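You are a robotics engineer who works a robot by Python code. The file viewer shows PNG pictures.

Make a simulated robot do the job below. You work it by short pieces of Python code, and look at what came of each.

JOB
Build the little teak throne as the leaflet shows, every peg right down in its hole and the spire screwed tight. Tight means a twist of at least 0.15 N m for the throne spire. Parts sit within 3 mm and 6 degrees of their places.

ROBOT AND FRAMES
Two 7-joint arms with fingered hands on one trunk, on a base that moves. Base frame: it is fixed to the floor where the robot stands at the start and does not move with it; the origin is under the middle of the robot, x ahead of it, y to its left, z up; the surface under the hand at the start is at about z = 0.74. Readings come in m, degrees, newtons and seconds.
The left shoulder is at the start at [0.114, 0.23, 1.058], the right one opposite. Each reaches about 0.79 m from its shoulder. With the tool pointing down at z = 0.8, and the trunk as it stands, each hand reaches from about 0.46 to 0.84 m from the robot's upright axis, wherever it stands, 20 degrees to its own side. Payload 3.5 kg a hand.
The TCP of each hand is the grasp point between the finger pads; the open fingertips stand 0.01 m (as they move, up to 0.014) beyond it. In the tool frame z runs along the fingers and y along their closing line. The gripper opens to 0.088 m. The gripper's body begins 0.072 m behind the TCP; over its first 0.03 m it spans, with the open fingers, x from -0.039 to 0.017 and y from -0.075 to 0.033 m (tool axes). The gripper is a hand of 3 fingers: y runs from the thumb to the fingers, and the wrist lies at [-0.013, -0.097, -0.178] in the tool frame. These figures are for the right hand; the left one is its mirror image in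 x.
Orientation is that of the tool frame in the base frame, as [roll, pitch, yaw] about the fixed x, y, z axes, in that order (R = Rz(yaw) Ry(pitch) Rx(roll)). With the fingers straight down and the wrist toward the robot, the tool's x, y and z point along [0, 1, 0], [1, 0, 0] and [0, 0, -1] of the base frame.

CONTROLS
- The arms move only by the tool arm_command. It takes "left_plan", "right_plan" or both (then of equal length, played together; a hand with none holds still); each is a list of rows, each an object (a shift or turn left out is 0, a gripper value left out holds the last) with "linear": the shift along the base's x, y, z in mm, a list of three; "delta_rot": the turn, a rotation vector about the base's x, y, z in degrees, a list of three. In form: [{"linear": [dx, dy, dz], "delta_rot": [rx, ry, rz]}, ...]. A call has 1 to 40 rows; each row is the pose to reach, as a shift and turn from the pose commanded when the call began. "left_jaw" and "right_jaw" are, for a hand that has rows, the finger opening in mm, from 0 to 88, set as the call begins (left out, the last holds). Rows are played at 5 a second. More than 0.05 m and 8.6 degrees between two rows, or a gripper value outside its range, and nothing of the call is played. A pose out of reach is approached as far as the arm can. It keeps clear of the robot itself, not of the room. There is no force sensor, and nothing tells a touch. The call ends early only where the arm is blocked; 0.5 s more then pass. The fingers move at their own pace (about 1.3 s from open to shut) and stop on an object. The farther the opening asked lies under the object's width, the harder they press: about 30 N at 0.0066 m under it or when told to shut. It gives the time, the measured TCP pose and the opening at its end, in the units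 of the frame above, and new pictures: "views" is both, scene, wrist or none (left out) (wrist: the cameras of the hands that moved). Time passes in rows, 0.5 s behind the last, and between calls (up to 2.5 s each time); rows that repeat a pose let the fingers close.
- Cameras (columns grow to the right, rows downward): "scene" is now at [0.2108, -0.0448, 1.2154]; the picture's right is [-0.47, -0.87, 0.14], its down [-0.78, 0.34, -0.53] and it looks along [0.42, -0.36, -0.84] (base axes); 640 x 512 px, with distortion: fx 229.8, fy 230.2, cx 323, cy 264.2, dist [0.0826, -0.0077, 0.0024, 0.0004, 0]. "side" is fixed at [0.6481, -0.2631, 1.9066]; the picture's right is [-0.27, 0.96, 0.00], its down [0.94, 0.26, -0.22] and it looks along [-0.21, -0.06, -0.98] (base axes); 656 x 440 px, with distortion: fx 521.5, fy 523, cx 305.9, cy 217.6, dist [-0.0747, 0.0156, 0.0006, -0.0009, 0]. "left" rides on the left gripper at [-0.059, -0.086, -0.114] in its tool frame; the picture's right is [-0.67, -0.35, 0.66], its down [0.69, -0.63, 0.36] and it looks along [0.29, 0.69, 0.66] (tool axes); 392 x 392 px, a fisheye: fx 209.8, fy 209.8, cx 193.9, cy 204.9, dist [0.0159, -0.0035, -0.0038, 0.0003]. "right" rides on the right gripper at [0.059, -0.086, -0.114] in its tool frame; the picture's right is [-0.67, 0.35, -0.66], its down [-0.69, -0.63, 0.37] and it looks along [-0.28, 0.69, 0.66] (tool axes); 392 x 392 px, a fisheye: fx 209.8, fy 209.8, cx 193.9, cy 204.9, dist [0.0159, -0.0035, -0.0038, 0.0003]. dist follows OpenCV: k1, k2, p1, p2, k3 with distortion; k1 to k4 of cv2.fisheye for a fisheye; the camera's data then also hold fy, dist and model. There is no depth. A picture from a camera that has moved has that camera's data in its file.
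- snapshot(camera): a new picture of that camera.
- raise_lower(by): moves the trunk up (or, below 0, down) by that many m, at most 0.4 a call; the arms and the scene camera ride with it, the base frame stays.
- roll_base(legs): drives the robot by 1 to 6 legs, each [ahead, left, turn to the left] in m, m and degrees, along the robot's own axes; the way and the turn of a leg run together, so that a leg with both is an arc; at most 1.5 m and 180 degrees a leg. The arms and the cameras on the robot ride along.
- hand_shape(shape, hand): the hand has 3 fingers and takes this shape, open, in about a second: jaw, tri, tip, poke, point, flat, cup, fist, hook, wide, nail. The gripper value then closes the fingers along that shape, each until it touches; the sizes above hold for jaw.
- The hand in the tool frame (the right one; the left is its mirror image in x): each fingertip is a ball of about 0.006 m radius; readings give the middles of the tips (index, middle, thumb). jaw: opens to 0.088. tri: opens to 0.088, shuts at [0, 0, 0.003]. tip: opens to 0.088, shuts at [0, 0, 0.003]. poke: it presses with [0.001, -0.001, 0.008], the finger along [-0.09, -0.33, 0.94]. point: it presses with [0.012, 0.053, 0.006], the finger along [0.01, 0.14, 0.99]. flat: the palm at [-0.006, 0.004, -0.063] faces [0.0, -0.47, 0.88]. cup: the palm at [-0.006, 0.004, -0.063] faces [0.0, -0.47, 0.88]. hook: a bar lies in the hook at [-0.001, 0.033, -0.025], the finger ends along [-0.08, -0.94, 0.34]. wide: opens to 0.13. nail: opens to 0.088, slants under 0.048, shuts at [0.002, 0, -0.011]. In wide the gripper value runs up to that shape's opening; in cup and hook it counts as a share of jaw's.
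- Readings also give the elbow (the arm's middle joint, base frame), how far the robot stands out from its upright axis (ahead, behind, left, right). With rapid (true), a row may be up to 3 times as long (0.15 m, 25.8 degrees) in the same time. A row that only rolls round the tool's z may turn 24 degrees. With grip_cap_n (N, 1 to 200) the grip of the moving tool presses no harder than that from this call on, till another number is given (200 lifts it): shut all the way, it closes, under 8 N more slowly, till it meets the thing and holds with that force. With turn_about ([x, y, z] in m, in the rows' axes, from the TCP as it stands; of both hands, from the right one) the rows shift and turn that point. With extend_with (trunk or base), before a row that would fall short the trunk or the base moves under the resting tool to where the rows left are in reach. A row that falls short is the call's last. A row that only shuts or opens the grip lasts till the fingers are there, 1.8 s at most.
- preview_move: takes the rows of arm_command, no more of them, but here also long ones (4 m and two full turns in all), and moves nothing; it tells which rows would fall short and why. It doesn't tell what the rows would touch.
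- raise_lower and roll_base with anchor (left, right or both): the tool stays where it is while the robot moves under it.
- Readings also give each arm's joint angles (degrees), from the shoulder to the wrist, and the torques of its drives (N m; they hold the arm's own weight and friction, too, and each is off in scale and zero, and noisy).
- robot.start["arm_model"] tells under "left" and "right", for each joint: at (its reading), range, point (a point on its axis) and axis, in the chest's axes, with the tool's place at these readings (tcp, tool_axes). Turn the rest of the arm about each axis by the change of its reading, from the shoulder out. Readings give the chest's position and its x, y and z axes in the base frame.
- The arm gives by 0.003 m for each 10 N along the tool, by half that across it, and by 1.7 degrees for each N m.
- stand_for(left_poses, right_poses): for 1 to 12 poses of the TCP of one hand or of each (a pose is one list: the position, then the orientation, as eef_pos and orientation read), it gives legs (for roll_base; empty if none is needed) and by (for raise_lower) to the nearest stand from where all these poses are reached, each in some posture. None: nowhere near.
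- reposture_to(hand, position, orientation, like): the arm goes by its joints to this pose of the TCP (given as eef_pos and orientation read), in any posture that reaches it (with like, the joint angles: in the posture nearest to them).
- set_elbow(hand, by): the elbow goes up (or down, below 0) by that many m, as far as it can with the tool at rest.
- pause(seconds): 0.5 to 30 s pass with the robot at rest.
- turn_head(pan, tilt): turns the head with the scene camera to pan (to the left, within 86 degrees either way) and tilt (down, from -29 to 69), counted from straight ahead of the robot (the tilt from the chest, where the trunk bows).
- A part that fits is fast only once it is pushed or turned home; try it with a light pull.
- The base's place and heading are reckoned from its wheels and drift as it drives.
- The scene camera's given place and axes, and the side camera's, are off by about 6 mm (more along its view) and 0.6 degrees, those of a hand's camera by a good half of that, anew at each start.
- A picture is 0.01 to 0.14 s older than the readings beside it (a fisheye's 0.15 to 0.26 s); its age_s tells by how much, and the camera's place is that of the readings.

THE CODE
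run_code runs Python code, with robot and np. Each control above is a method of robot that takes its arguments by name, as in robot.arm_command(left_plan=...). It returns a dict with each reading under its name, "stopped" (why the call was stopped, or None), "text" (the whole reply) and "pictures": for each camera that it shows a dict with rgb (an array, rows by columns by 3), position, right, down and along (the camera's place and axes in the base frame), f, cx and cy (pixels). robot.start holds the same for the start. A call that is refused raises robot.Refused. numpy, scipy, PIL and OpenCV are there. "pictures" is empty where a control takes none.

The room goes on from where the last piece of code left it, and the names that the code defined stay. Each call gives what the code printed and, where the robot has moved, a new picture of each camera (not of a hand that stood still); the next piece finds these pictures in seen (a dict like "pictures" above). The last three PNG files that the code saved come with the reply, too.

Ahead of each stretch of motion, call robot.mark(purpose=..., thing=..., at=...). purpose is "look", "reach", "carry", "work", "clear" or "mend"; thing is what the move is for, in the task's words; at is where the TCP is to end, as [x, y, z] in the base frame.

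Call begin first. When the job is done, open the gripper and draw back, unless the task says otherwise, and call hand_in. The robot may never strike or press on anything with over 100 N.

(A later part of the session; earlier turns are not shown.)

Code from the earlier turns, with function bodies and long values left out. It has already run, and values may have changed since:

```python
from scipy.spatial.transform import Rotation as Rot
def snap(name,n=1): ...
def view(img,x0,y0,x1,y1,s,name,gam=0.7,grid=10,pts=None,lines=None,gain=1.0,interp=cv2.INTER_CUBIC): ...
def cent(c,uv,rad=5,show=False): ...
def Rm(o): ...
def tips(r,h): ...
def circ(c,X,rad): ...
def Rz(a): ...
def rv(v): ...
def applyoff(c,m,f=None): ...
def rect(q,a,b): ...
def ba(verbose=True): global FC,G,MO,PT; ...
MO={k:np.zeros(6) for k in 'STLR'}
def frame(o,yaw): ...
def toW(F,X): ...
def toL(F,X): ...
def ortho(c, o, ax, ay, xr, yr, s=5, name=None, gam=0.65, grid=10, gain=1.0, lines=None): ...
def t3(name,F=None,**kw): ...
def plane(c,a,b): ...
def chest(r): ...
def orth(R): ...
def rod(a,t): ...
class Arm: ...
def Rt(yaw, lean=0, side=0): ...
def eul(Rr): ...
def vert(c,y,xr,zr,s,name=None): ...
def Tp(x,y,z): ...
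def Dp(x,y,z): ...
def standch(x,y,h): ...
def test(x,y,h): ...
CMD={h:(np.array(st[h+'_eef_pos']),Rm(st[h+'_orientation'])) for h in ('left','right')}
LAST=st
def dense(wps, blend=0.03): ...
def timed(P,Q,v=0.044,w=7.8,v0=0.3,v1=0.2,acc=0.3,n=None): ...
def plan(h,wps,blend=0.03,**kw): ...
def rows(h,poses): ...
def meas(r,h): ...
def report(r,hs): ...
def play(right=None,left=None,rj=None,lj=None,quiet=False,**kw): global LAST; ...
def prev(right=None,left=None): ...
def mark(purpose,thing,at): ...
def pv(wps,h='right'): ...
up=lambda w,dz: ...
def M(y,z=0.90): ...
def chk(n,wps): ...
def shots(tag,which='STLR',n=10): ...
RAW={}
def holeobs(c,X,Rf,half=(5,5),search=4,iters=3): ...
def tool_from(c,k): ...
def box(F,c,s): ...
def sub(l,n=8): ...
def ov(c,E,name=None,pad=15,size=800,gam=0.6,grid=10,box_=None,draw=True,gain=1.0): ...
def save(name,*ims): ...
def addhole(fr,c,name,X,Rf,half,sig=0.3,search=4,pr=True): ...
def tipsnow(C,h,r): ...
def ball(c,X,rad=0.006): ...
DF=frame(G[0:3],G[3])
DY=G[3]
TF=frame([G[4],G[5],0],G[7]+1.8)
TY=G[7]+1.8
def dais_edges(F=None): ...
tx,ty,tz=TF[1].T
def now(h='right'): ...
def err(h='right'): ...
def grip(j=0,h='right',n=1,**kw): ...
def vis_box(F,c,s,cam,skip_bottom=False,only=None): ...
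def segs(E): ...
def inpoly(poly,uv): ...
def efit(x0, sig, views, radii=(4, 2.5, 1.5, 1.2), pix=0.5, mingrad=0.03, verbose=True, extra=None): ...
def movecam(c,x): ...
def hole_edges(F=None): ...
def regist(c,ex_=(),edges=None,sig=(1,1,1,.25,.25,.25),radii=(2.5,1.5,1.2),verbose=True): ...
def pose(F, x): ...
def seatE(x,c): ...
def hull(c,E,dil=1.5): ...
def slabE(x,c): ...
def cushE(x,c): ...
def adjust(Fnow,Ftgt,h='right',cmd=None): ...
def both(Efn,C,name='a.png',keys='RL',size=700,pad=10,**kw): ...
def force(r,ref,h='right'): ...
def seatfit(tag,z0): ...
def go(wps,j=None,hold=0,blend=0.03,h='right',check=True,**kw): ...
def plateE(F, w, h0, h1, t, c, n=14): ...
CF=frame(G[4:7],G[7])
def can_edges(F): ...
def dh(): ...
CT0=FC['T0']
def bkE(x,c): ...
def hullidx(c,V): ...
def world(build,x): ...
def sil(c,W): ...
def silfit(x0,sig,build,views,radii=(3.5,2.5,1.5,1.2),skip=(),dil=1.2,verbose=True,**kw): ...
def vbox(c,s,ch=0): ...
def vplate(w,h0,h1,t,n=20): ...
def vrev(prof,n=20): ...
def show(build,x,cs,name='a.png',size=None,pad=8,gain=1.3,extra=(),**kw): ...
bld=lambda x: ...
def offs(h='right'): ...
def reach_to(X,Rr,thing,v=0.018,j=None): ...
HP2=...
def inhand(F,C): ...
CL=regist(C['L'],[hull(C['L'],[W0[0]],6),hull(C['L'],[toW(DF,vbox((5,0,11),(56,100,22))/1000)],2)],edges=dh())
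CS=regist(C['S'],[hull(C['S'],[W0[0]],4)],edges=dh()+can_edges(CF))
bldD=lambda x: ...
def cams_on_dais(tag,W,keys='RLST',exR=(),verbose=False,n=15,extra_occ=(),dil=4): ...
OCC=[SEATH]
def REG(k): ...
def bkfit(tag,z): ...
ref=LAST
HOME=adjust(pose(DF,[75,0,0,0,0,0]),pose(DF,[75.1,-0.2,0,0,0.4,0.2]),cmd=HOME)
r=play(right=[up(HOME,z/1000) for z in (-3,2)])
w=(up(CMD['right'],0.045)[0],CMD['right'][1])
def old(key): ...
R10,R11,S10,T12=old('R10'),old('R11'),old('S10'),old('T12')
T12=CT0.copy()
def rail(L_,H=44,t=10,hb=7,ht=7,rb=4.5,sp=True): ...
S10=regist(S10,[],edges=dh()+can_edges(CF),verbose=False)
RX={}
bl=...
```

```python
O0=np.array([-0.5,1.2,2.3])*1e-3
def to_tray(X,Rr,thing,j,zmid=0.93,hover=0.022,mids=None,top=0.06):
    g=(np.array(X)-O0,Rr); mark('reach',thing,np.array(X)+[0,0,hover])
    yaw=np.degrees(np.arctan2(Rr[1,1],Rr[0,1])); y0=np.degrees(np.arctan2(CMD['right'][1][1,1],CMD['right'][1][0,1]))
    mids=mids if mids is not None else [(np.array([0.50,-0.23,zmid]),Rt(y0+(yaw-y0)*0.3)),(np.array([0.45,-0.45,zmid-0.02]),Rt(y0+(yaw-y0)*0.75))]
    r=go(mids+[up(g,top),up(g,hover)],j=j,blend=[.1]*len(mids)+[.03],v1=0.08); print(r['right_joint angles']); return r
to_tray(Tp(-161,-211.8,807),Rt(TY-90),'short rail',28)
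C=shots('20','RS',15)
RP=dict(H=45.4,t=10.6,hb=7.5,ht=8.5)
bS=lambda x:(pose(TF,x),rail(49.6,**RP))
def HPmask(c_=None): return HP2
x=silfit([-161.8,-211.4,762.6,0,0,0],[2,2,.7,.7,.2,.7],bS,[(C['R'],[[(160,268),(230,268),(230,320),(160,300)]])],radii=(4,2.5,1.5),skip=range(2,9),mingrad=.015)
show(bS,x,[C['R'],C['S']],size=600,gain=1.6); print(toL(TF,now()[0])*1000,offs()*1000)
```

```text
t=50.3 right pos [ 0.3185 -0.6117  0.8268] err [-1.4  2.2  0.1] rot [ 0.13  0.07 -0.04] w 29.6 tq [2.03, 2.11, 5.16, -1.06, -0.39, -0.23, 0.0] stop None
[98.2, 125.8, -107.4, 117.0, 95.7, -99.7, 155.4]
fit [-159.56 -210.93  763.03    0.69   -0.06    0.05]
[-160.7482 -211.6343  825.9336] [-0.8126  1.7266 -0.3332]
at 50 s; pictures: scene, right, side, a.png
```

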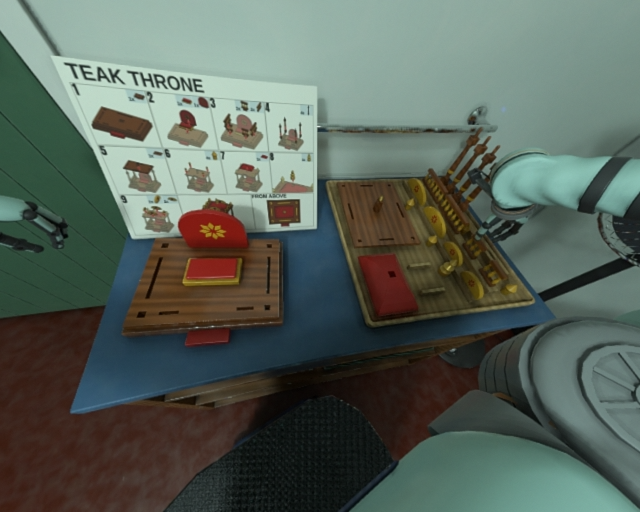

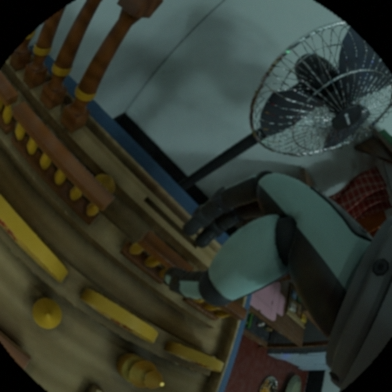

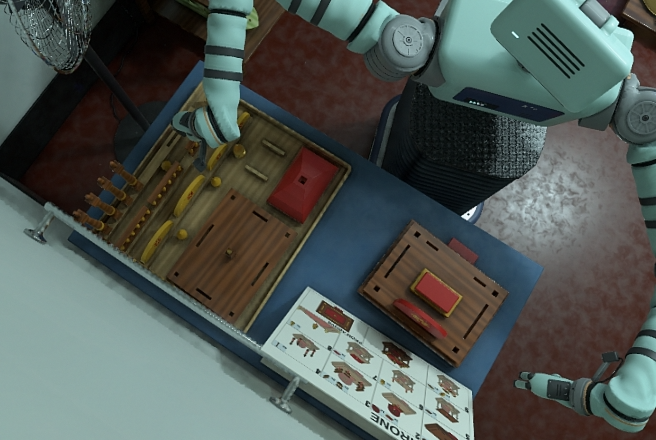

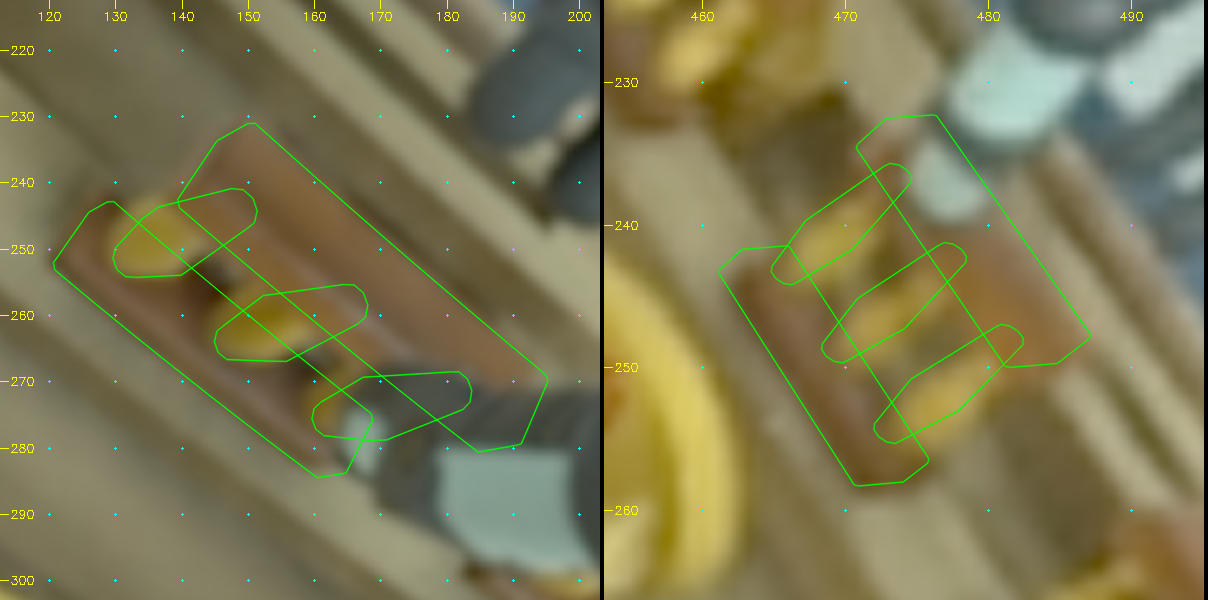

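```python
reach_to(Tp(-159,-211.7,807),Rt(TY-90),'short rail',v=0.012)
print(toL(TF,now()[0])*1000)
grip(0,grip_cap_n=15)
C=shots('21','R',15)
HP3=np.array([(180,225),(190,208),(215,188),(262,168),(330,190),(392,205),(392,392),(335,392),(325,345),(290,283),(238,305),(200,295),(172,277),(168,258),(180,248),(200,250),(205,243)])
x=silfit(x,[2,1,1,2,1,2],bS,[(C['R'],[HP3])],radii=(3,2.5,1.5),skip=range(2,9),mingrad=.015)
show(bS,x,[C['R']],size=700,gain=1.8,pad=20); IH=inhand(pose(TF,x),C); print(IH[0]*1000)
```

```text
t=51.7 right pos [ 0.3218 -0.6142  0.8106] err [-0.4  0.7  3.3] rot [ 0.06  0.19 -0.04] w 29.6 tq [2.5, 2.66, 5.07, -1.02, -0.44, -0.12, 0.0] stop None
[-157.0964 -212.3791  808.1261]
t=53.2 right pos [ 0.322  -0.6141  0.8109] err [-0.2  0.8  3.6] rot [ 0.03  0.1  -0.04] w 8.7 tq [2.81, 3.23, 5.11, -1.01, -0.27, -0.17, -0.02] stop None
tips [[5.4, 6.0, 3.5], [-8.9, 8.1, 3.5], [0.2, -16.3, 3.0]]
fit [-157.97 -211.71  763.12   -0.24   -1.8     0.55]
[-0.8308 -0.5964 45.2603]
at 53 s; pictures: scene, right, side, a.png
```

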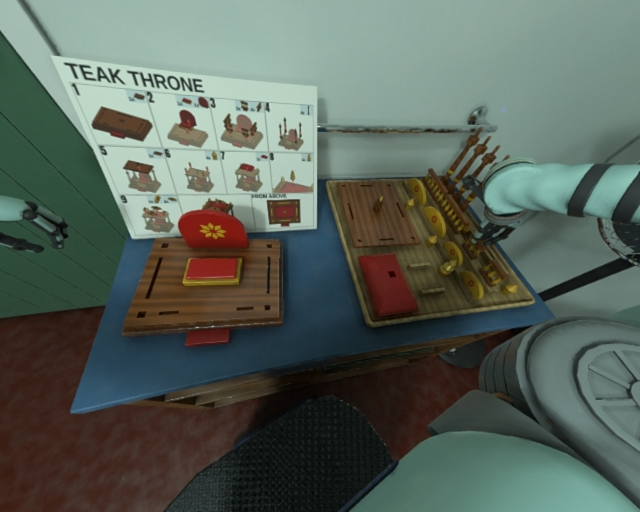

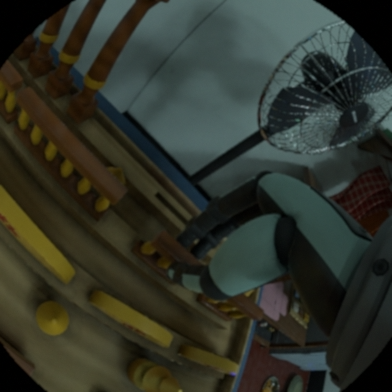

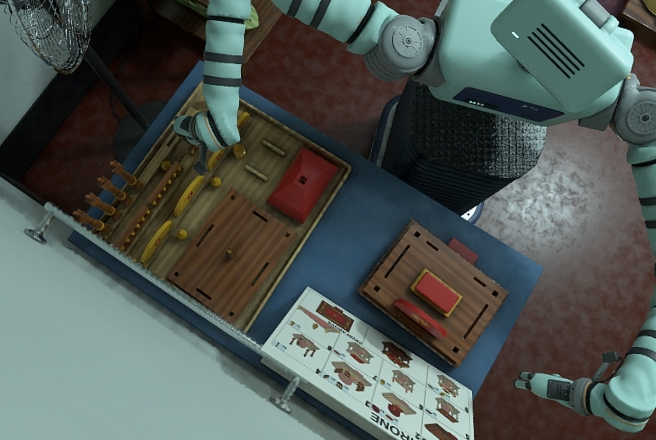

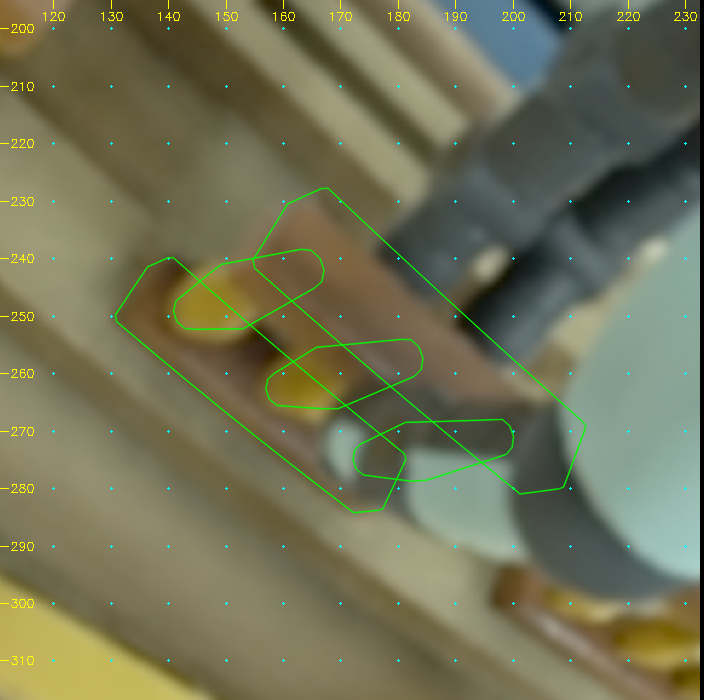

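```python
def carry(tgt,thing,lift=0.075,zmid=0.90,first=None,mids=None,top=0.04,fr=(0.25,0.7)):
    c0=CMD['right']; sh=np.zeros(3) if first is None else np.array(first)
    pr=[(c0[0]+sh*.8+[0,0,.002],c0[1]),(c0[0]+sh+[0,0,.008],c0[1]),(c0[0]+sh+[0,0,.02],c0[1])]
    dr=Rot.from_matrix(tgt[1]@c0[1].T).as_rotvec(); 
    mids=mids if mids is not None else [(np.array([0.45,-0.45,zmid]),rv(dr*fr[0])@c0[1]),(np.array([0.50,-0.23,zmid]),rv(dr*fr[1])@c0[1])]
    wps=[(c0[0]+sh+[0,0,lift],c0[1])]+mids+[up(tgt,top),tgt]
    pr+=timed(*dense([pr[-1]]+wps,[.04]+[.1]*len(mids)+[.025]),v0=0.7,v1=0.06)
    t=robot.preview_move(right_plan=rows('right',pr[:40]))['text'].split('\n')[0]
    if not t.startswith('every') or len(pr)>40: print('PREVIEW',len(pr),t); raise RuntimeError
    mark('carry',thing,tgt[0]); r=play(right=pr); print(len(pr),r['right_joint angles'],(np.array(r['right_fingertips'])*1000).round(1).tolist()); return r
tgt=(Dp(-75+4.5,65,45+21)-O0,Rt(DY))
carry(tgt,'short rail',first=-ty*0.003)
OCC.append(toW(pose(DF,[75,0,0,0,0,0]),vplate(120,55,105,10)@Rz(90).T/1000))
bD=lambda x:(pose(DF,x),[p@Rz(90).T for p in rail(49.6,**RP)+[vbox((0,0,-7),(29,4.5,14))]])
x=[-75,64,21,0,0,0]; D=cams_on_dais('22',world(bD,x)[:2],verbose=True,dil=8)
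show(bD,x,[D['R'],D['L']],extra=dh(),pad=14); show(bD,x,[D['S'],D['T']],'b.png',extra=dh(),size=500)
```

```text
t=59.1 right pos [0.4568 0.0753 0.8458] err [-2.4 -0.2  1.6] rot [-0.35 -0.07  0.02] w 7.5 tq [12.66, 5.66, 5.27, -1.51, -0.38, -0.23, -0.01] stop None
25 [125.7, 19.0, -94.6, 103.2, 112.0, -111.0, 170.1] [[5.5, 5.6, 2.6], [-8.7, 7.5, 3.5], [-0.4, -12.7, 1.7]]
fit [-1.93  2.77  1.91 -0.14 -0.   -0.28] 
 sd [0.46 0.38 0.62 0.13 0.13 0.07] [(161, 0.21)]
fit [-0.46 -0.11  0.79 -0.1   0.09 -0.15] 
 sd [0.72 0.49 0.63 0.12 0.12 0.14] [(132, 0.22)]
fit [-0.74  0.19  0.7   0.   -0.    0.04] 
 sd [0.73 0.72 0.71 0.07 0.1  0.07] [(145, 0.2)]
at 59 s; pictures: scene, right, side, a.png, b.png
```

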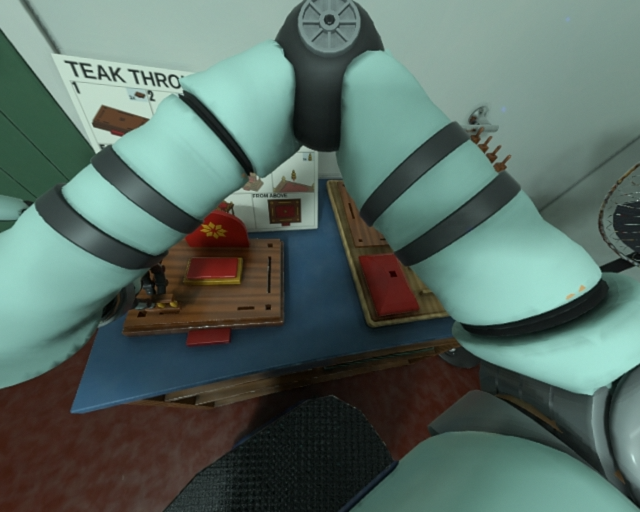

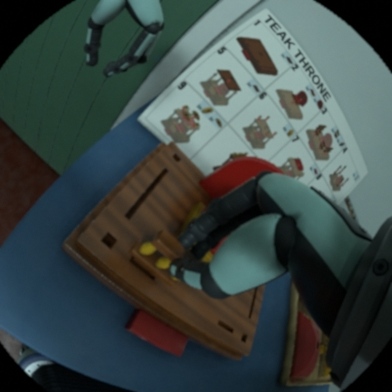

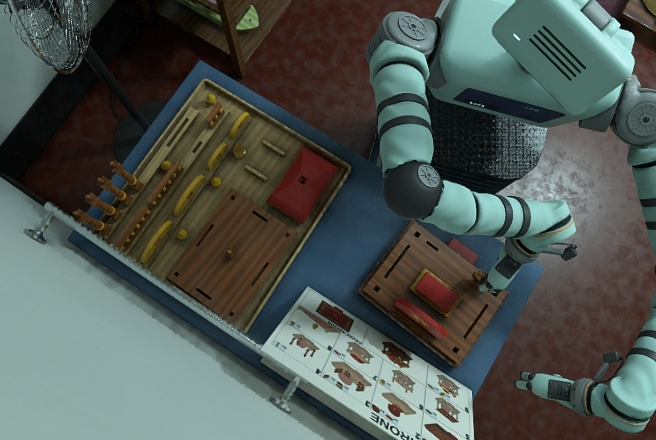

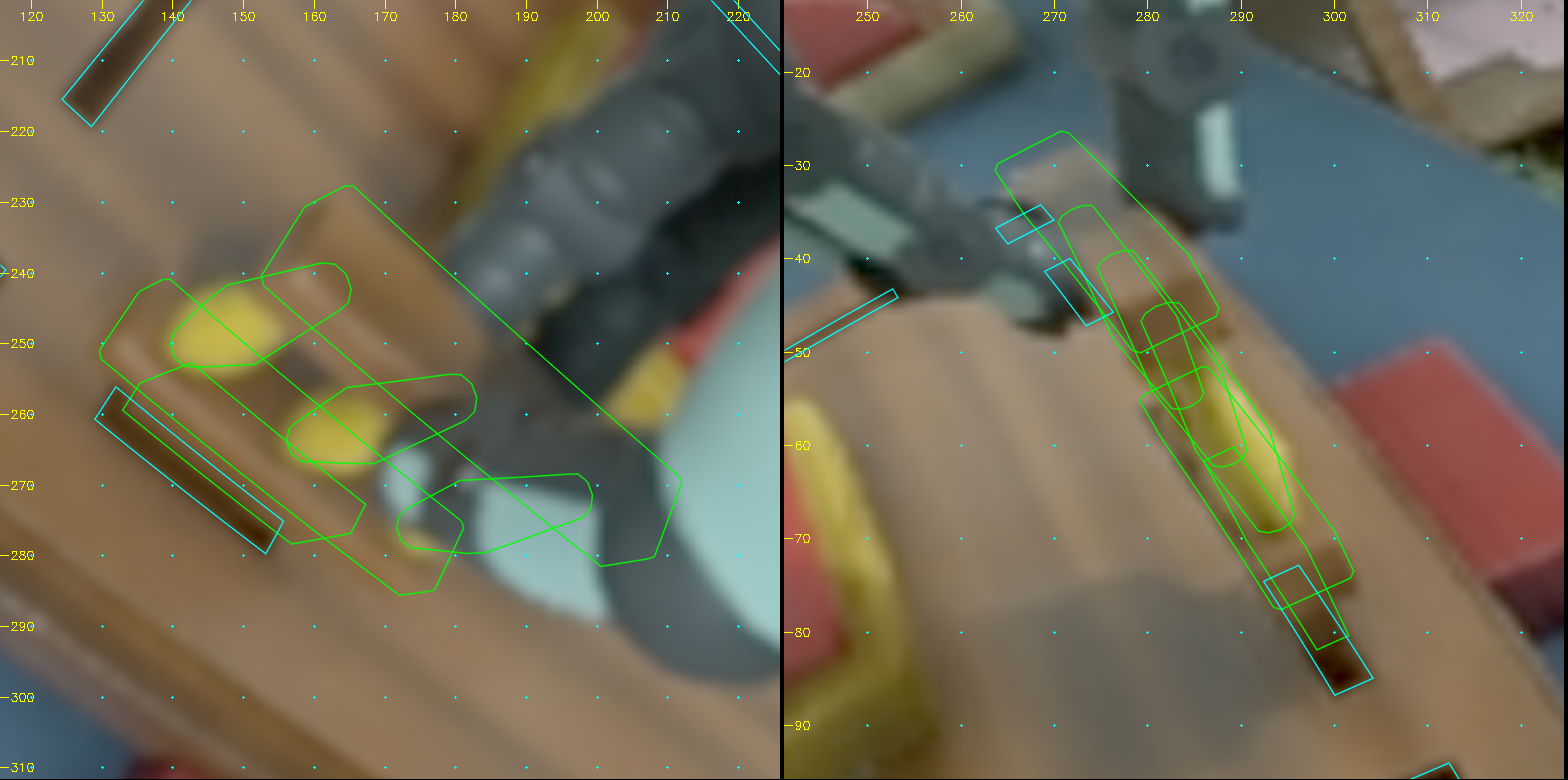

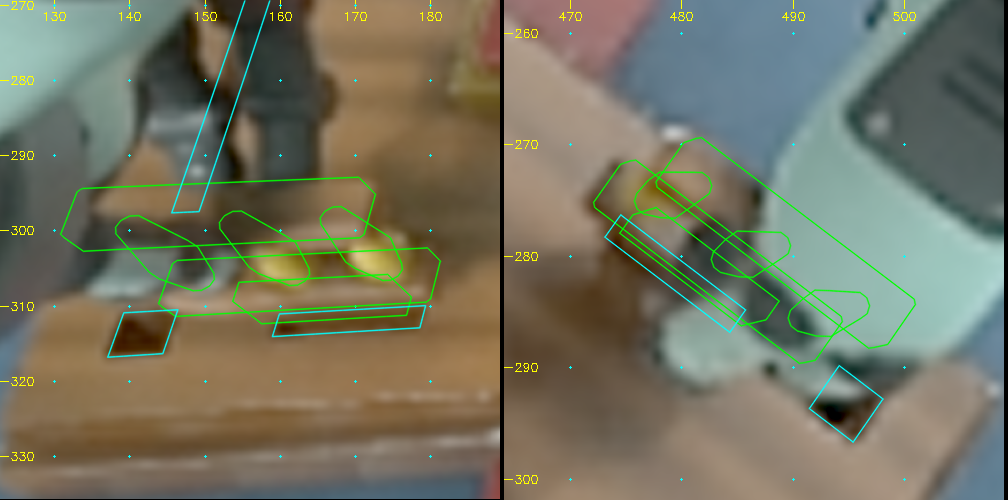

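```python
def rail2(L_,q=None,tab=True):
    q=RQ if q is None else q
    H,t,hb,ht,rb,r0,r1,zb,sp=q
    p=[vbox((0,0,hb/2),(L_,t,hb),.7),vbox((0,0,H-ht/2),(L_,t,ht),.7)]
    xs_=np.array([-1,0,1])*sp if L_<80 else (np.arange(6)-2.5)*(L_-49.6+2*sp)/5
    p+=[vrev([(r0,hb),(rb,zb),(r1,H-ht)],12)+[x_,0,0] for x_ in xs_]
    if tab: p+=[vbox((0,0,-6.75),(L_-20.6,4.5,13.5))]
    return p
RQ=np.array([45.4,10.4,7.5,8.,4.6,2.5,2.5,19,18.])
bDq=lambda x:(pose(DF,x),[p@Rz(90).T for p in rail2(49.6,x[6:])])
thumbL=[(276,10),(292,10),(291,39),(280,37)]; fingL=[(240,20),(274,38),(277,48),(266,50),(240,42)]
exs=[(D['R'],[HP3+[0,0],[(178,246),(200,230),(215,260),(195,262)]]),(D['L'],[thumbL,fingL]),(D['S'],[[(120,270),(168,270),(166,296),(152,308),(132,311)]]),(D['T'],[[(478,280),(487,272),(505,265),(505,295),(478,295)]])]
x=silfit(np.r_[-75.5,64,20.5,0,0,0,RQ],[2,2,2,3,3,3,1,.7,1,1,.5,.7,.7,2,.5],bDq,exs,radii=(2.5,2,1.5,1.2),mingrad=.012)
show(bDq,x,[D['R'],D['L']],pad=8); show(bDq,x,[D['R'],D['L']],'b.png',pad=8,draw=False,gain=1.6)
```

```text
fit [-74.64  63.8   18.69   0.56  -0.74  -0.85  45.54  11.34   7.78  10.03   4.9    2.5    2.42  17.7   18.25]
at 59 s; pictures: a.png, b.png
```

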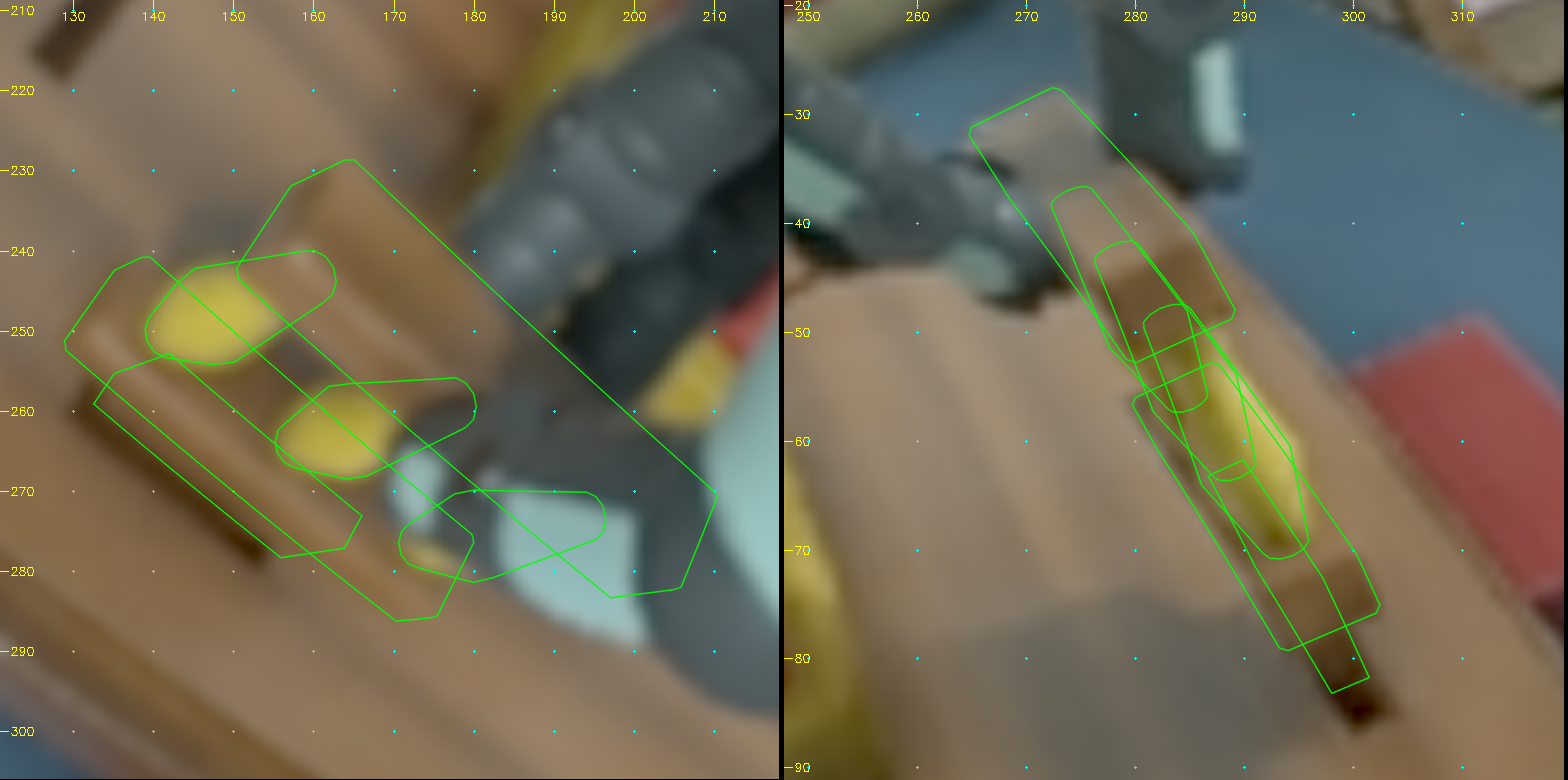

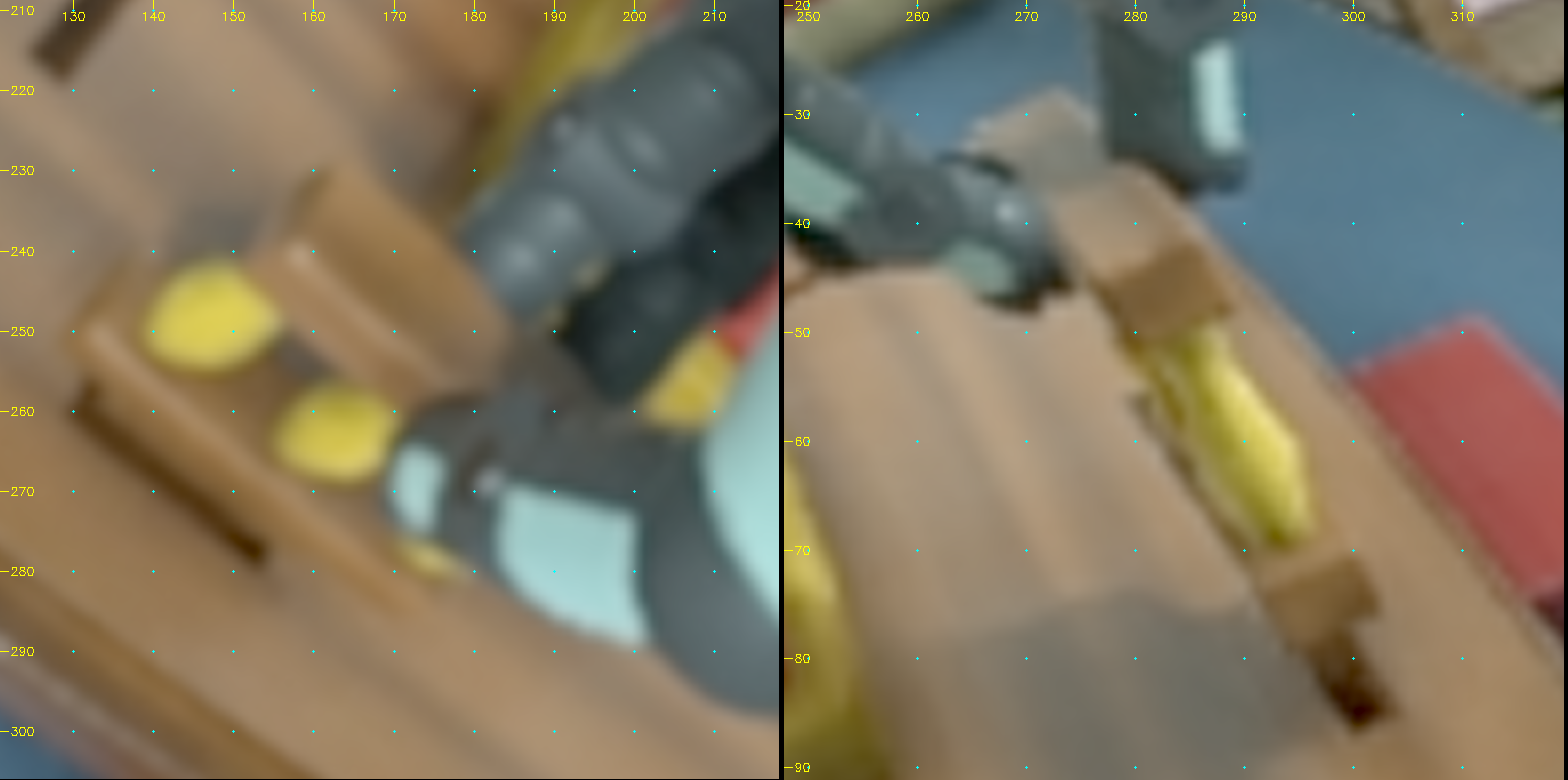

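```python
RQ=x[6:].copy(); RQ[1]=10.8; RQ[3]=9
def insert(Fn,Ft,thing,z0,tab=13.5,press=4.5,probe=3.0,h='right'):
    global HOME,ref
    HOME=adjust(Fn,Ft); ref=LAST; e0=(meas(LAST,h)[0]-CMD[h][0])[2]
    mark('carry',thing,HOME[0])
    zs=[max(tab+2.0,z0-1.5),tab+1.5,tab-.3,tab-probe] if z0-1.5>tab+2.2 else [tab+2.0,tab+1.2,tab-.3,tab-probe]
    r=play(right=[up(HOME,z/1000) for z in zs]); F=force(r,ref); de=((meas(r,h)[0]-CMD[h][0])[2]-e0)*1000; print('probe F',F,'dz',round(de,1))
    if F[2]<-3.5: print('BLOCKED'); return False
    return push(thing,tab-probe,press)
def push(thing,z,press=4.5):
    mark('work',thing,HOME[0]); zs=list(np.linspace(z,0,max(2,int(np.ceil(z/4))+1))[1:])+[-press*.6,-press]
    r=play(right=[up(HOME,z/1000) for z in zs]); print('press F',force(r,ref)); return True
ok=insert(pose(DF,x),pose(DF,[-75,64,0,0,0,0]),'short rail',x[2])
bD=lambda x:(pose(DF,x),[p@Rz(90).T for p in rail2(49.6)])
def lfit(tag,bD,x0,exL=(),skip=(),keys='RL',sig=(2,2,2,2,2,2),radii=(2.5,2,1.5,1.2),exS=(),exT=(),**kw):
    D=cams_on_dais(tag,world(bD,x0)[:2],keys=keys,dil=8)
    p,Rr=tool_from(RAW['R'+tag],'R'); tp=np.array(LAST['right_fingertips']); 
    fing=[p+np.vstack([t_+vrev([(.0075,.007),(.009,-.01)],8),t_+vrev([(.012,-.04)],8)+[0,np.sign(t_[1])*.018,0]])@Rr.T for t_ in tp]
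    vs=[]
    for k in keys:
        e=[hull(D[k],[f_],1.) for f_ in fing]+{'R':[HP3],'L':list(exL),'S':list(exS),'T':list(exT)}[k]; vs.append((D[k],e))
    x=silfit(x0,sig,bD,vs,radii=radii,mingrad=.012,skip=skip,**kw); return x,D
x,D=lfit('23',bD,[-75,64,0 if ok else 13,0,0,0],skip=[5])
show(bD,x,[D['R'],D['L']],pad=8,size=600)
```

```text
t=60.2 right pos [0.4574 0.0762 0.8392] err [-2.3  0.1  3.3] rot [-0.21  0.14  0.06] w 7.5 tq [12.41, 4.9, 5.4, -1.49, -0.38, -0.22, 0.02] stop None
probe F [-0.48  1.51 -0.74 -0.22 -0.14 -0.11] dz 1.7
t=61.7 right pos [0.4595 0.0765 0.8245] err [-0.2  0.4  3.6] rot [-0.12  0.11 -0.04] w 7.2 tq [10.27, 3.72, 4.08, -1.44, -0.16, 0.2, -0.08] stop None
press F [ 1.07  3.26 -7.22 -0.38 -0.03 -0.1 ]
fit [-74.85  61.81  -0.79  -2.46   0.35  -0.52]
at 62 s; pictures: scene, right, side, a.png
```

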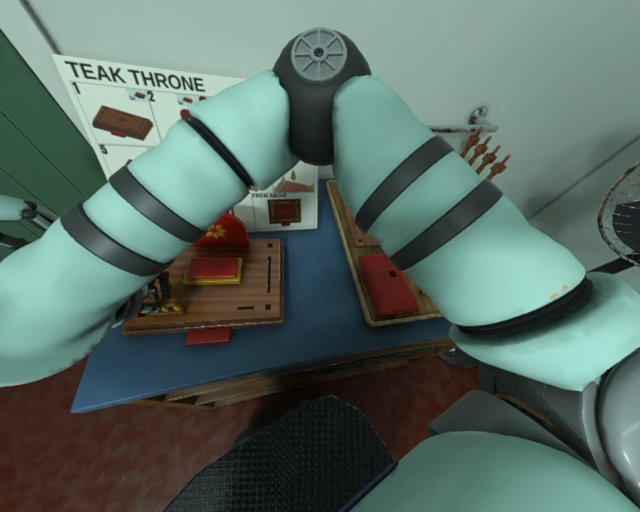

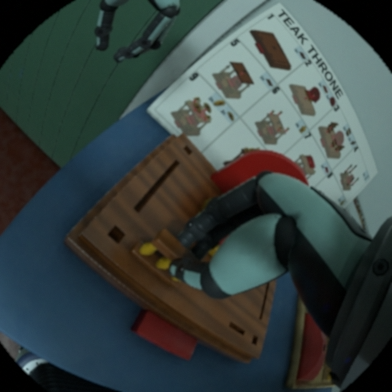

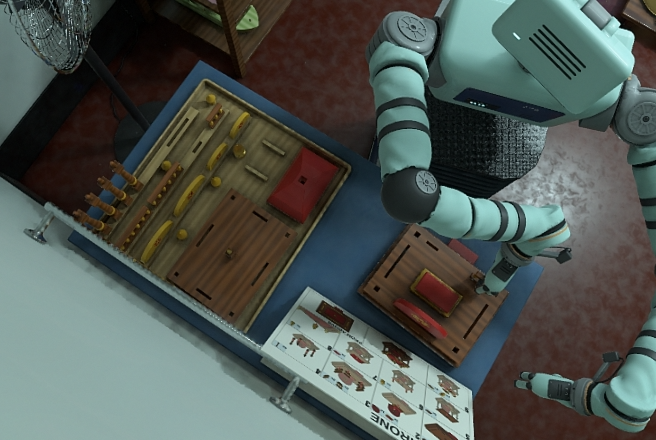

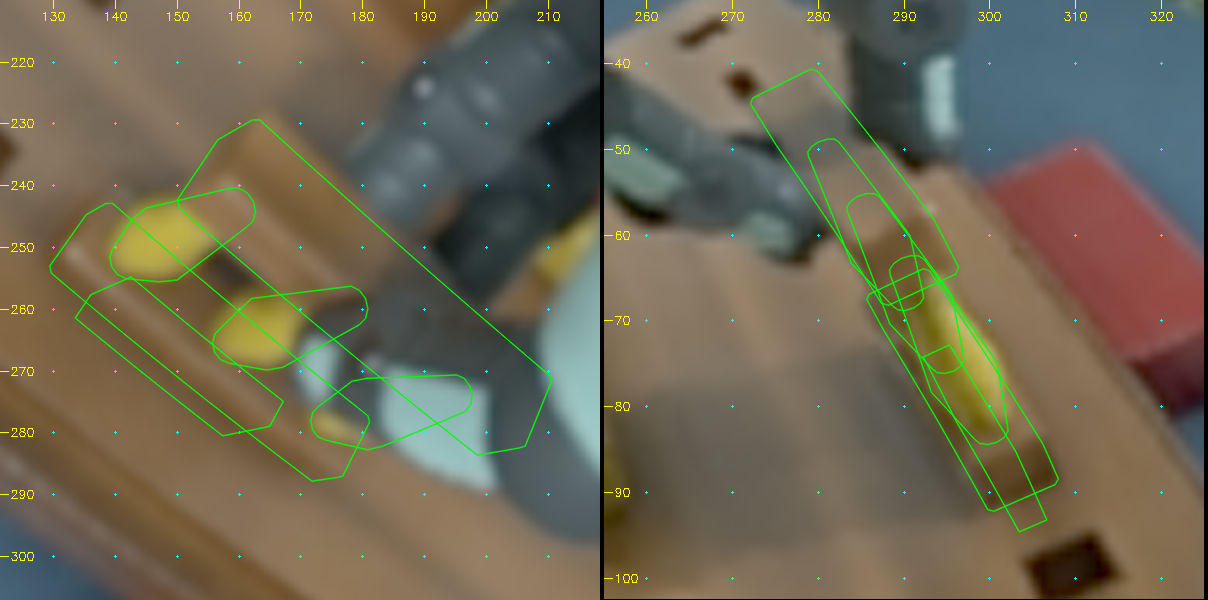

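```python
def release(thing,dz=0.035,j=28,vec=None):
    w=(CMD['right'][0]+(np.array([0,0,dz]) if vec is None else vec),CMD['right'][1]); mark('clear',thing,w[0])
    return go([w],j=j,hold=2,v1=0.6)
release('short rail',0.04)
r=to_tray(Tp(-240,-215.5,807),Rt(TY-90),'short rail',28,mids=[(Dp(-60,-60,135),Rt(DY-15)),(np.array([0.47,-0.30,0.90]),Rt(-62)),(np.array([0.40,-0.50,0.89]),Rt(-95))])
C=shots('24','RSLT',15)
bS=lambda x:(pose(TF,x),rail2(49.6,tab=False))
thumbR=[(160,266),(230,266),(230,320),(160,300)]
x=silfit([-241,-211.4,762.6,0,0,0],[2,2,.7,.7,.2,.7],bS,[(C['R'],[thumbR])],radii=(4,2.5,1.5),mingrad=.015)
CS=regist(C['S'],[hull(C['S'],[w_],3) for w_ in OCC+world(bD,[-75,64,0,0,0,0])[:2]],edges=dh()+can_edges(CF),verbose=False)
W=world(bD,[-75,64,0,0,0,0]); CLn=CL.copy(); CLn.img=C['L'].img
save('a.png',ov(C['R'],sil(C['R'],world(bS,x)),size=500,gain=1.6),ov(CS,sil(CS,W),size=500,pad=6),ov(CLn,sil(CLn,W),size=500,pad=6)); print(toL(TF,now()[0])*1000,offs()*1000)
```

```text
t=64.2 right pos [0.4601 0.078  0.8653] err [0.4 1.9 4.4] rot [-0.21  0.14 -0.04] w 28.2 tq [12.93, 5.71, 5.47, -1.35, -0.33, -0.27, 0.03] stop None
PREVIEW right hand would fall short: row 15 (row 15: joint 7 at its end (1 is at the shoulder); short by 0.013 m and 2.0 degrees; another posture of the arm reaches the last pose; with extend_with the robot looks for a place from which the rows are in reach)
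Traceback (most recent call last):
  File "code54", line 6, in <module>
    r=to_tray(Tp(-240,-215.5,807),Rt(TY-90),'short rail',28,mids=[(Dp(-60,-60,135),Rt(DY-15)),(np.array([0.47,-0.30,0.90]),Rt(-62)),(np.array([0.40,-0.50,0.89]),Rt(-95))])
  File "code49", line 7, in to_tray
    r=go(mids+[up(g,top),up(g,hover)],j=j,blend=[.1]*len(mids)+[.03],v1=0.08); print(r['right_joint angles']); return r
  File "code35", line 8, in go
    if not t.startswith('every'): print('PREVIEW',t); raise RuntimeError('not in reach')
                                                      ^^^^^^^^^^^^^^^^^^^^^^^^^^^^^^^^^^
RuntimeError: not in reach
at 64 s; pictures: scene, right, side
```

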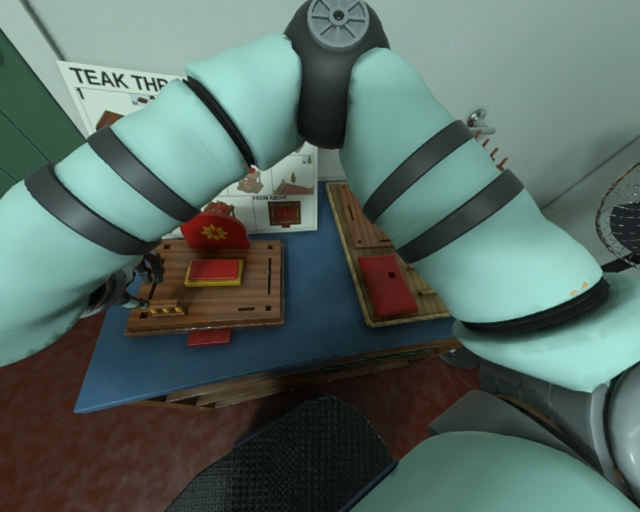

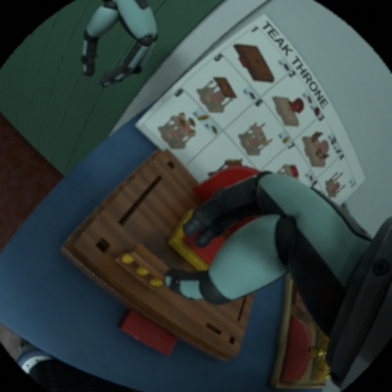

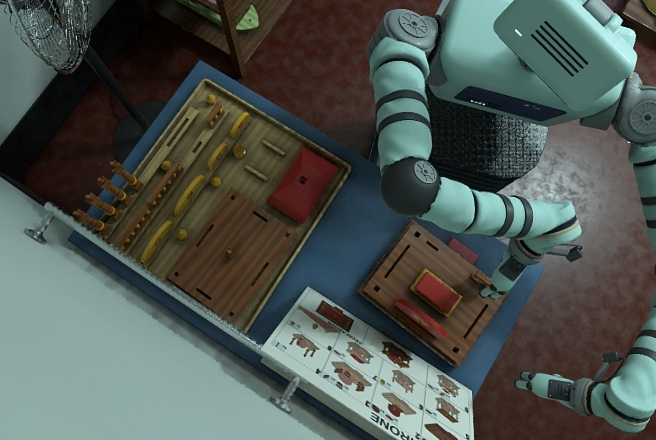

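```python
def ok_path(pr,h='right'):
    if len(pr)>40: return False,'too long'
    t=robot.preview_move(**{h+'_plan':rows(h,pr)})['text'].split('\n')[0]; return t.startswith('every'),t
def rot_between(Ra,Rb,f,turn=None):
    # yaw-first interpolation; turn = total yaw in degrees (to choose the way round)
    if turn is None:
        return rv(Rot.from_matrix(Rb@Ra.T).as_rotvec()*f)@Ra
    rest=Rot.from_matrix(Ra.T@Rz(-turn)@Rb).as_rotvec(); return Rz(turn*f)@Ra@rv(rest*f)
def to_tray(X,Rr,thing,j,hover=0.022,top=0.06,zs=(0.92,0.90),pre=(),turn=None,app=None,cands=None):
    g=(np.array(X)-O0,Rr); R0_=CMD['right'][1]; app=np.array([0,0,1.]) if app is None else np.array(app)
    for m1,m2,f1,f2 in cands or [((.49,-.25),(.43,-.47),.3,.75),((.49,-.25),(.43,-.47),.15,.55),((.50,-.25),(.45,-.50),.05,.4),((.50,-.25),(.45,-.50),0,.25)]:
        mids=list(pre)+[(np.r_[m1,zs[0]],rot_between(R0_,Rr,f1,turn)),(np.r_[m2,zs[1]],rot_between(R0_,Rr,f2,turn))]
        pr=plan('right',mids+[(g[0]+app*top,Rr),(g[0]+app*hover,Rr)],[.1]*len(mids)+[.03],v0=0.6,v1=0.08); ok,t=ok_path(pr)
        if ok: break
        print((f1,f2),t[:150])
    else: raise RuntimeError('no path')
    mark('reach',thing,np.array(X)+app*hover); r=play(right=pr,rj=j); print(len(pr),r['right_joint angles']); return r
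r=to_tray(Tp(-240,-215.5,807),Rt(TY-90),'short rail',28,zs=(0.90,0.89))
C=shots('24','RSLT',15)
bS=lambda x:(pose(TF,x),rail2(49.6,tab=False))
thumbR=[(160,266),(230,266),(230,320),(160,300)]
x=silfit([-241,-211.4,762.6,0,0,0],[2,2,.7,.7,.2,.7],bS,[(C['R'],[thumbR])],radii=(4,2.5,1.5),mingrad=.015)
CS=regist(C['S'],[hull(C['S'],[w_],3) for w_ in OCC+world(bD,[-75,64,0,0,0,0])[:2]],edges=dh()+can_edges(CF),verbose=False)
W=world(bD,[-75,64,0,0,0,0]); CLn=CL.copy(); CLn.img=C['L'].img
save('a.png',ov(C['R'],sil(C['R'],world(bS,x)),size=500,gain=1.6),ov(CS,sil(CS,W),size=500,pad=6),ov(CLn,sil(CLn,W),size=500,pad=6)); print(toL(TF,now()[0])*1000,offs()*1000)
```

```text
t=69.7 right pos [ 0.2436 -0.5929  0.8309] err [0.1 0.7 4.2] rot [-0.1   0.03 -0.04] w 28.2 tq [-0.61, 1.14, 5.02, -0.64, -0.4, -0.17, -0.01] stop None
22 [102.7, 141.9, -112.4, 130.5, 90.7, -103.0, 154.7]
fit [-239.51 -212.24  762.82    0.24   -0.06    0.34]
[-238.7385 -215.0314  829.6064] [0.4816 0.9639 3.5532]
at 70 s; pictures: scene, right, side, a.png
```

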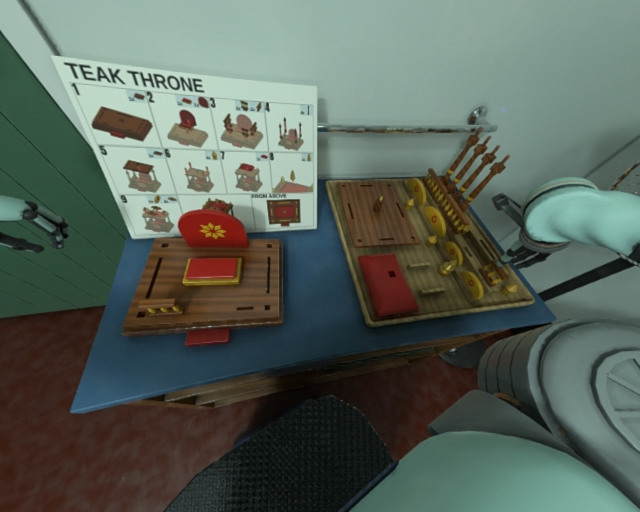

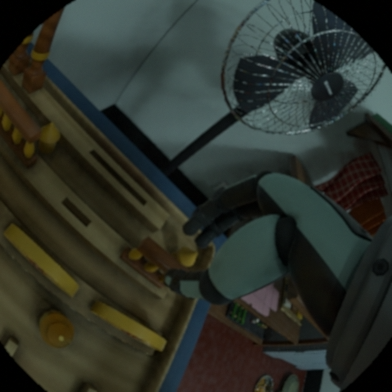

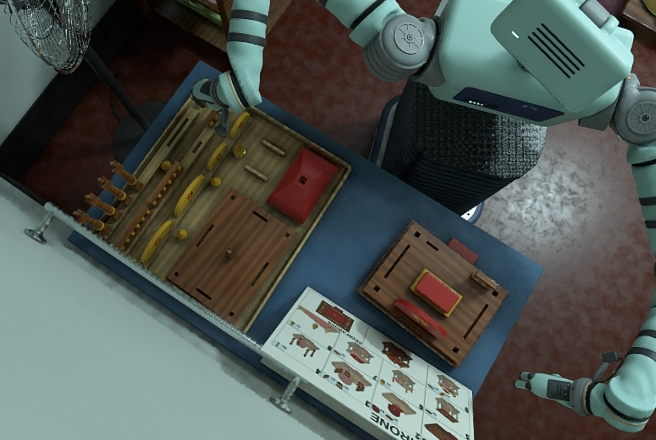

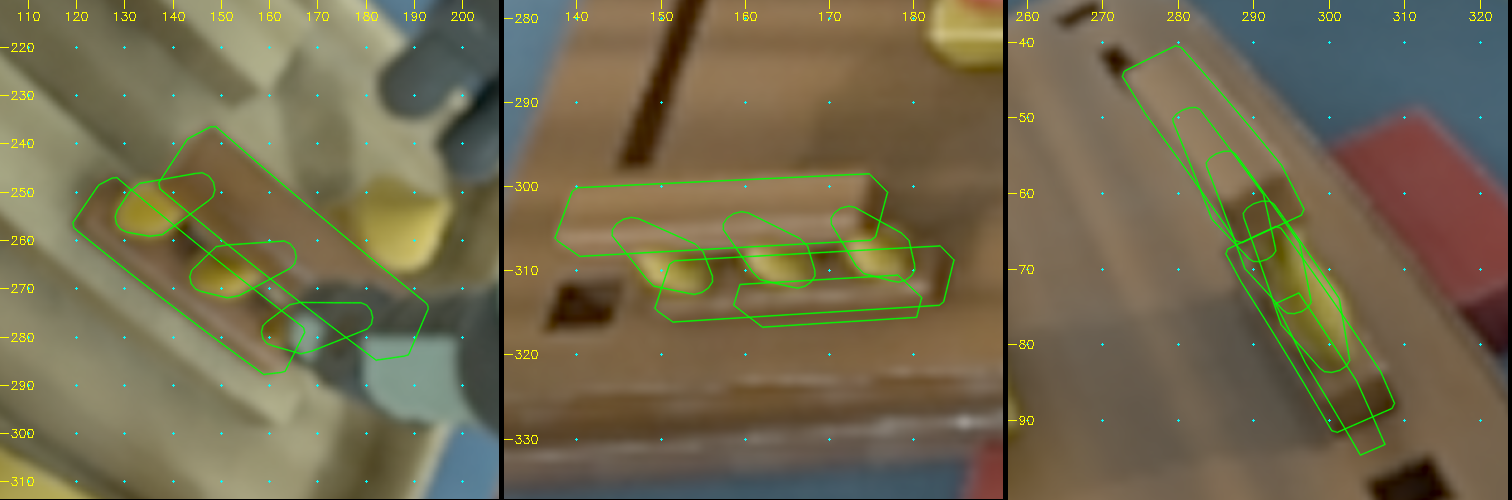

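```python
def reach_to(X,Rr,thing,v=0.012,j=None):
    o=0.5*(offs()+O0); g=(np.array(X)-o,Rr); mark('reach',thing,X); r=play(right=plan('right',[g],v=v,v1=0.12),rj=j); print('tcp tray',(toL(TF,now()[0])*1000).round(1)); return r
def carry(tgt,thing,lift=0.075,zs=(0.90,0.90),first=None,top=0.04,turn=None,post=(),cands=None,liftvec=None,slow=(.002,.008,.02)):
    c0=CMD['right']; sh=np.zeros(3) if first is None else np.array(first)
    p0=[(c0[0]+sh*(.8 if i==0 else 1)+[0,0,z],c0[1]) for i,z in enumerate(slow)]
    for m1,m2,f1,f2 in cands or [((.43,-.47),(.49,-.25),.25,.7),((.43,-.47),(.49,-.25),.45,.85),((.45,-.50),(.50,-.25),.6,.95),((.45,-.50),(.50,-.25),.75,1.)]:
        mids=[(np.r_[m1,zs[0]],rot_between(c0[1],tgt[1],f1,turn)),(np.r_[m2,zs[1]],rot_between(c0[1],tgt[1],f2,turn))]+list(post)
        wps=[(c0[0]+sh+(np.array([0,0,lift]) if liftvec is None else liftvec),c0[1])]+mids+[up(tgt,top),tgt]
        pr=p0+timed(*dense([p0[-1]]+wps,[.04]+[.1]*len(mids)+[.025]),v0=0.7,v1=0.06); ok,t=ok_path(pr)
        if ok: break
        print((f1,f2),len(pr),t[:170])
    else: raise RuntimeError('no path')
    mark('carry',thing,tgt[0]); r=play(right=pr); print(len(pr),r['right_joint angles'],(np.array(r['right_fingertips'])*1000).round(1).tolist()); return r
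OCC.append(toW(pose(DF,[-75,64,0,0,0,0]),vbox((0,0,23),(11,50,46))/1000))
reach_to(Tp(-239,-215.7,806.8),Rt(TY-90),'short rail'); grip(0)
tgt=(Dp(-75+4.3,-63.5,45+21)-O0,Rt(DY))
carry(tgt,'short rail')
x,D=lfit('25',bD,[-75,-64,20,0,0,0],keys='RLST',radii=(4,2.5,2,1.5),sig=(3,3,2,3,3,3))
show(bD,x,[D['R'],D['L'],D['S']],extra=dh(),pad=10)
```

```text
t=71.3 right pos [ 0.2435 -0.5938  0.8065] err [-0.4  0.1  2.6] rot [-0.1   0.03 -0.04] w 28.2 tq [-0.57, 1.19, 4.67, -0.6, -0.43, -0.18, 0.04] stop None
tcp tray [-239.3 -215.5  805.4]
t=72.6 right pos [ 0.2436 -0.5938  0.8066] err [-0.3  0.1  2.7] rot [-0.1   0.03 -0.04] w 7.7 tq [-0.16, 1.22, 4.56, -0.68, -0.43, -0.15, 0.01] stop None
tips [[5.1, 9.4, 3.7], [-8.8, 8.5, 3.2], [-0.4, -12.8, 3.5]]
t=78.6 right pos [ 0.4075 -0.0389  0.8465] err [-1.5  3.9  2.3] rot [ 0.    0.   -0.08] w 6.4 tq [9.6, 4.57, 2.56, -2.08, -0.22, -0.27, -0.03] stop None
24 [152.7, 26.4, -121.6, 131.8, 101.7, -72.6, 173.2] [[4.9, 9.0, 3.4], [-9.8, 7.8, 2.6], [-0.6, -10.6, 1.5]]
fit [-76.04 -63.95  21.2   -0.28   1.23  -3.75]
at 79 s; pictures: scene, right, side, a.png
```

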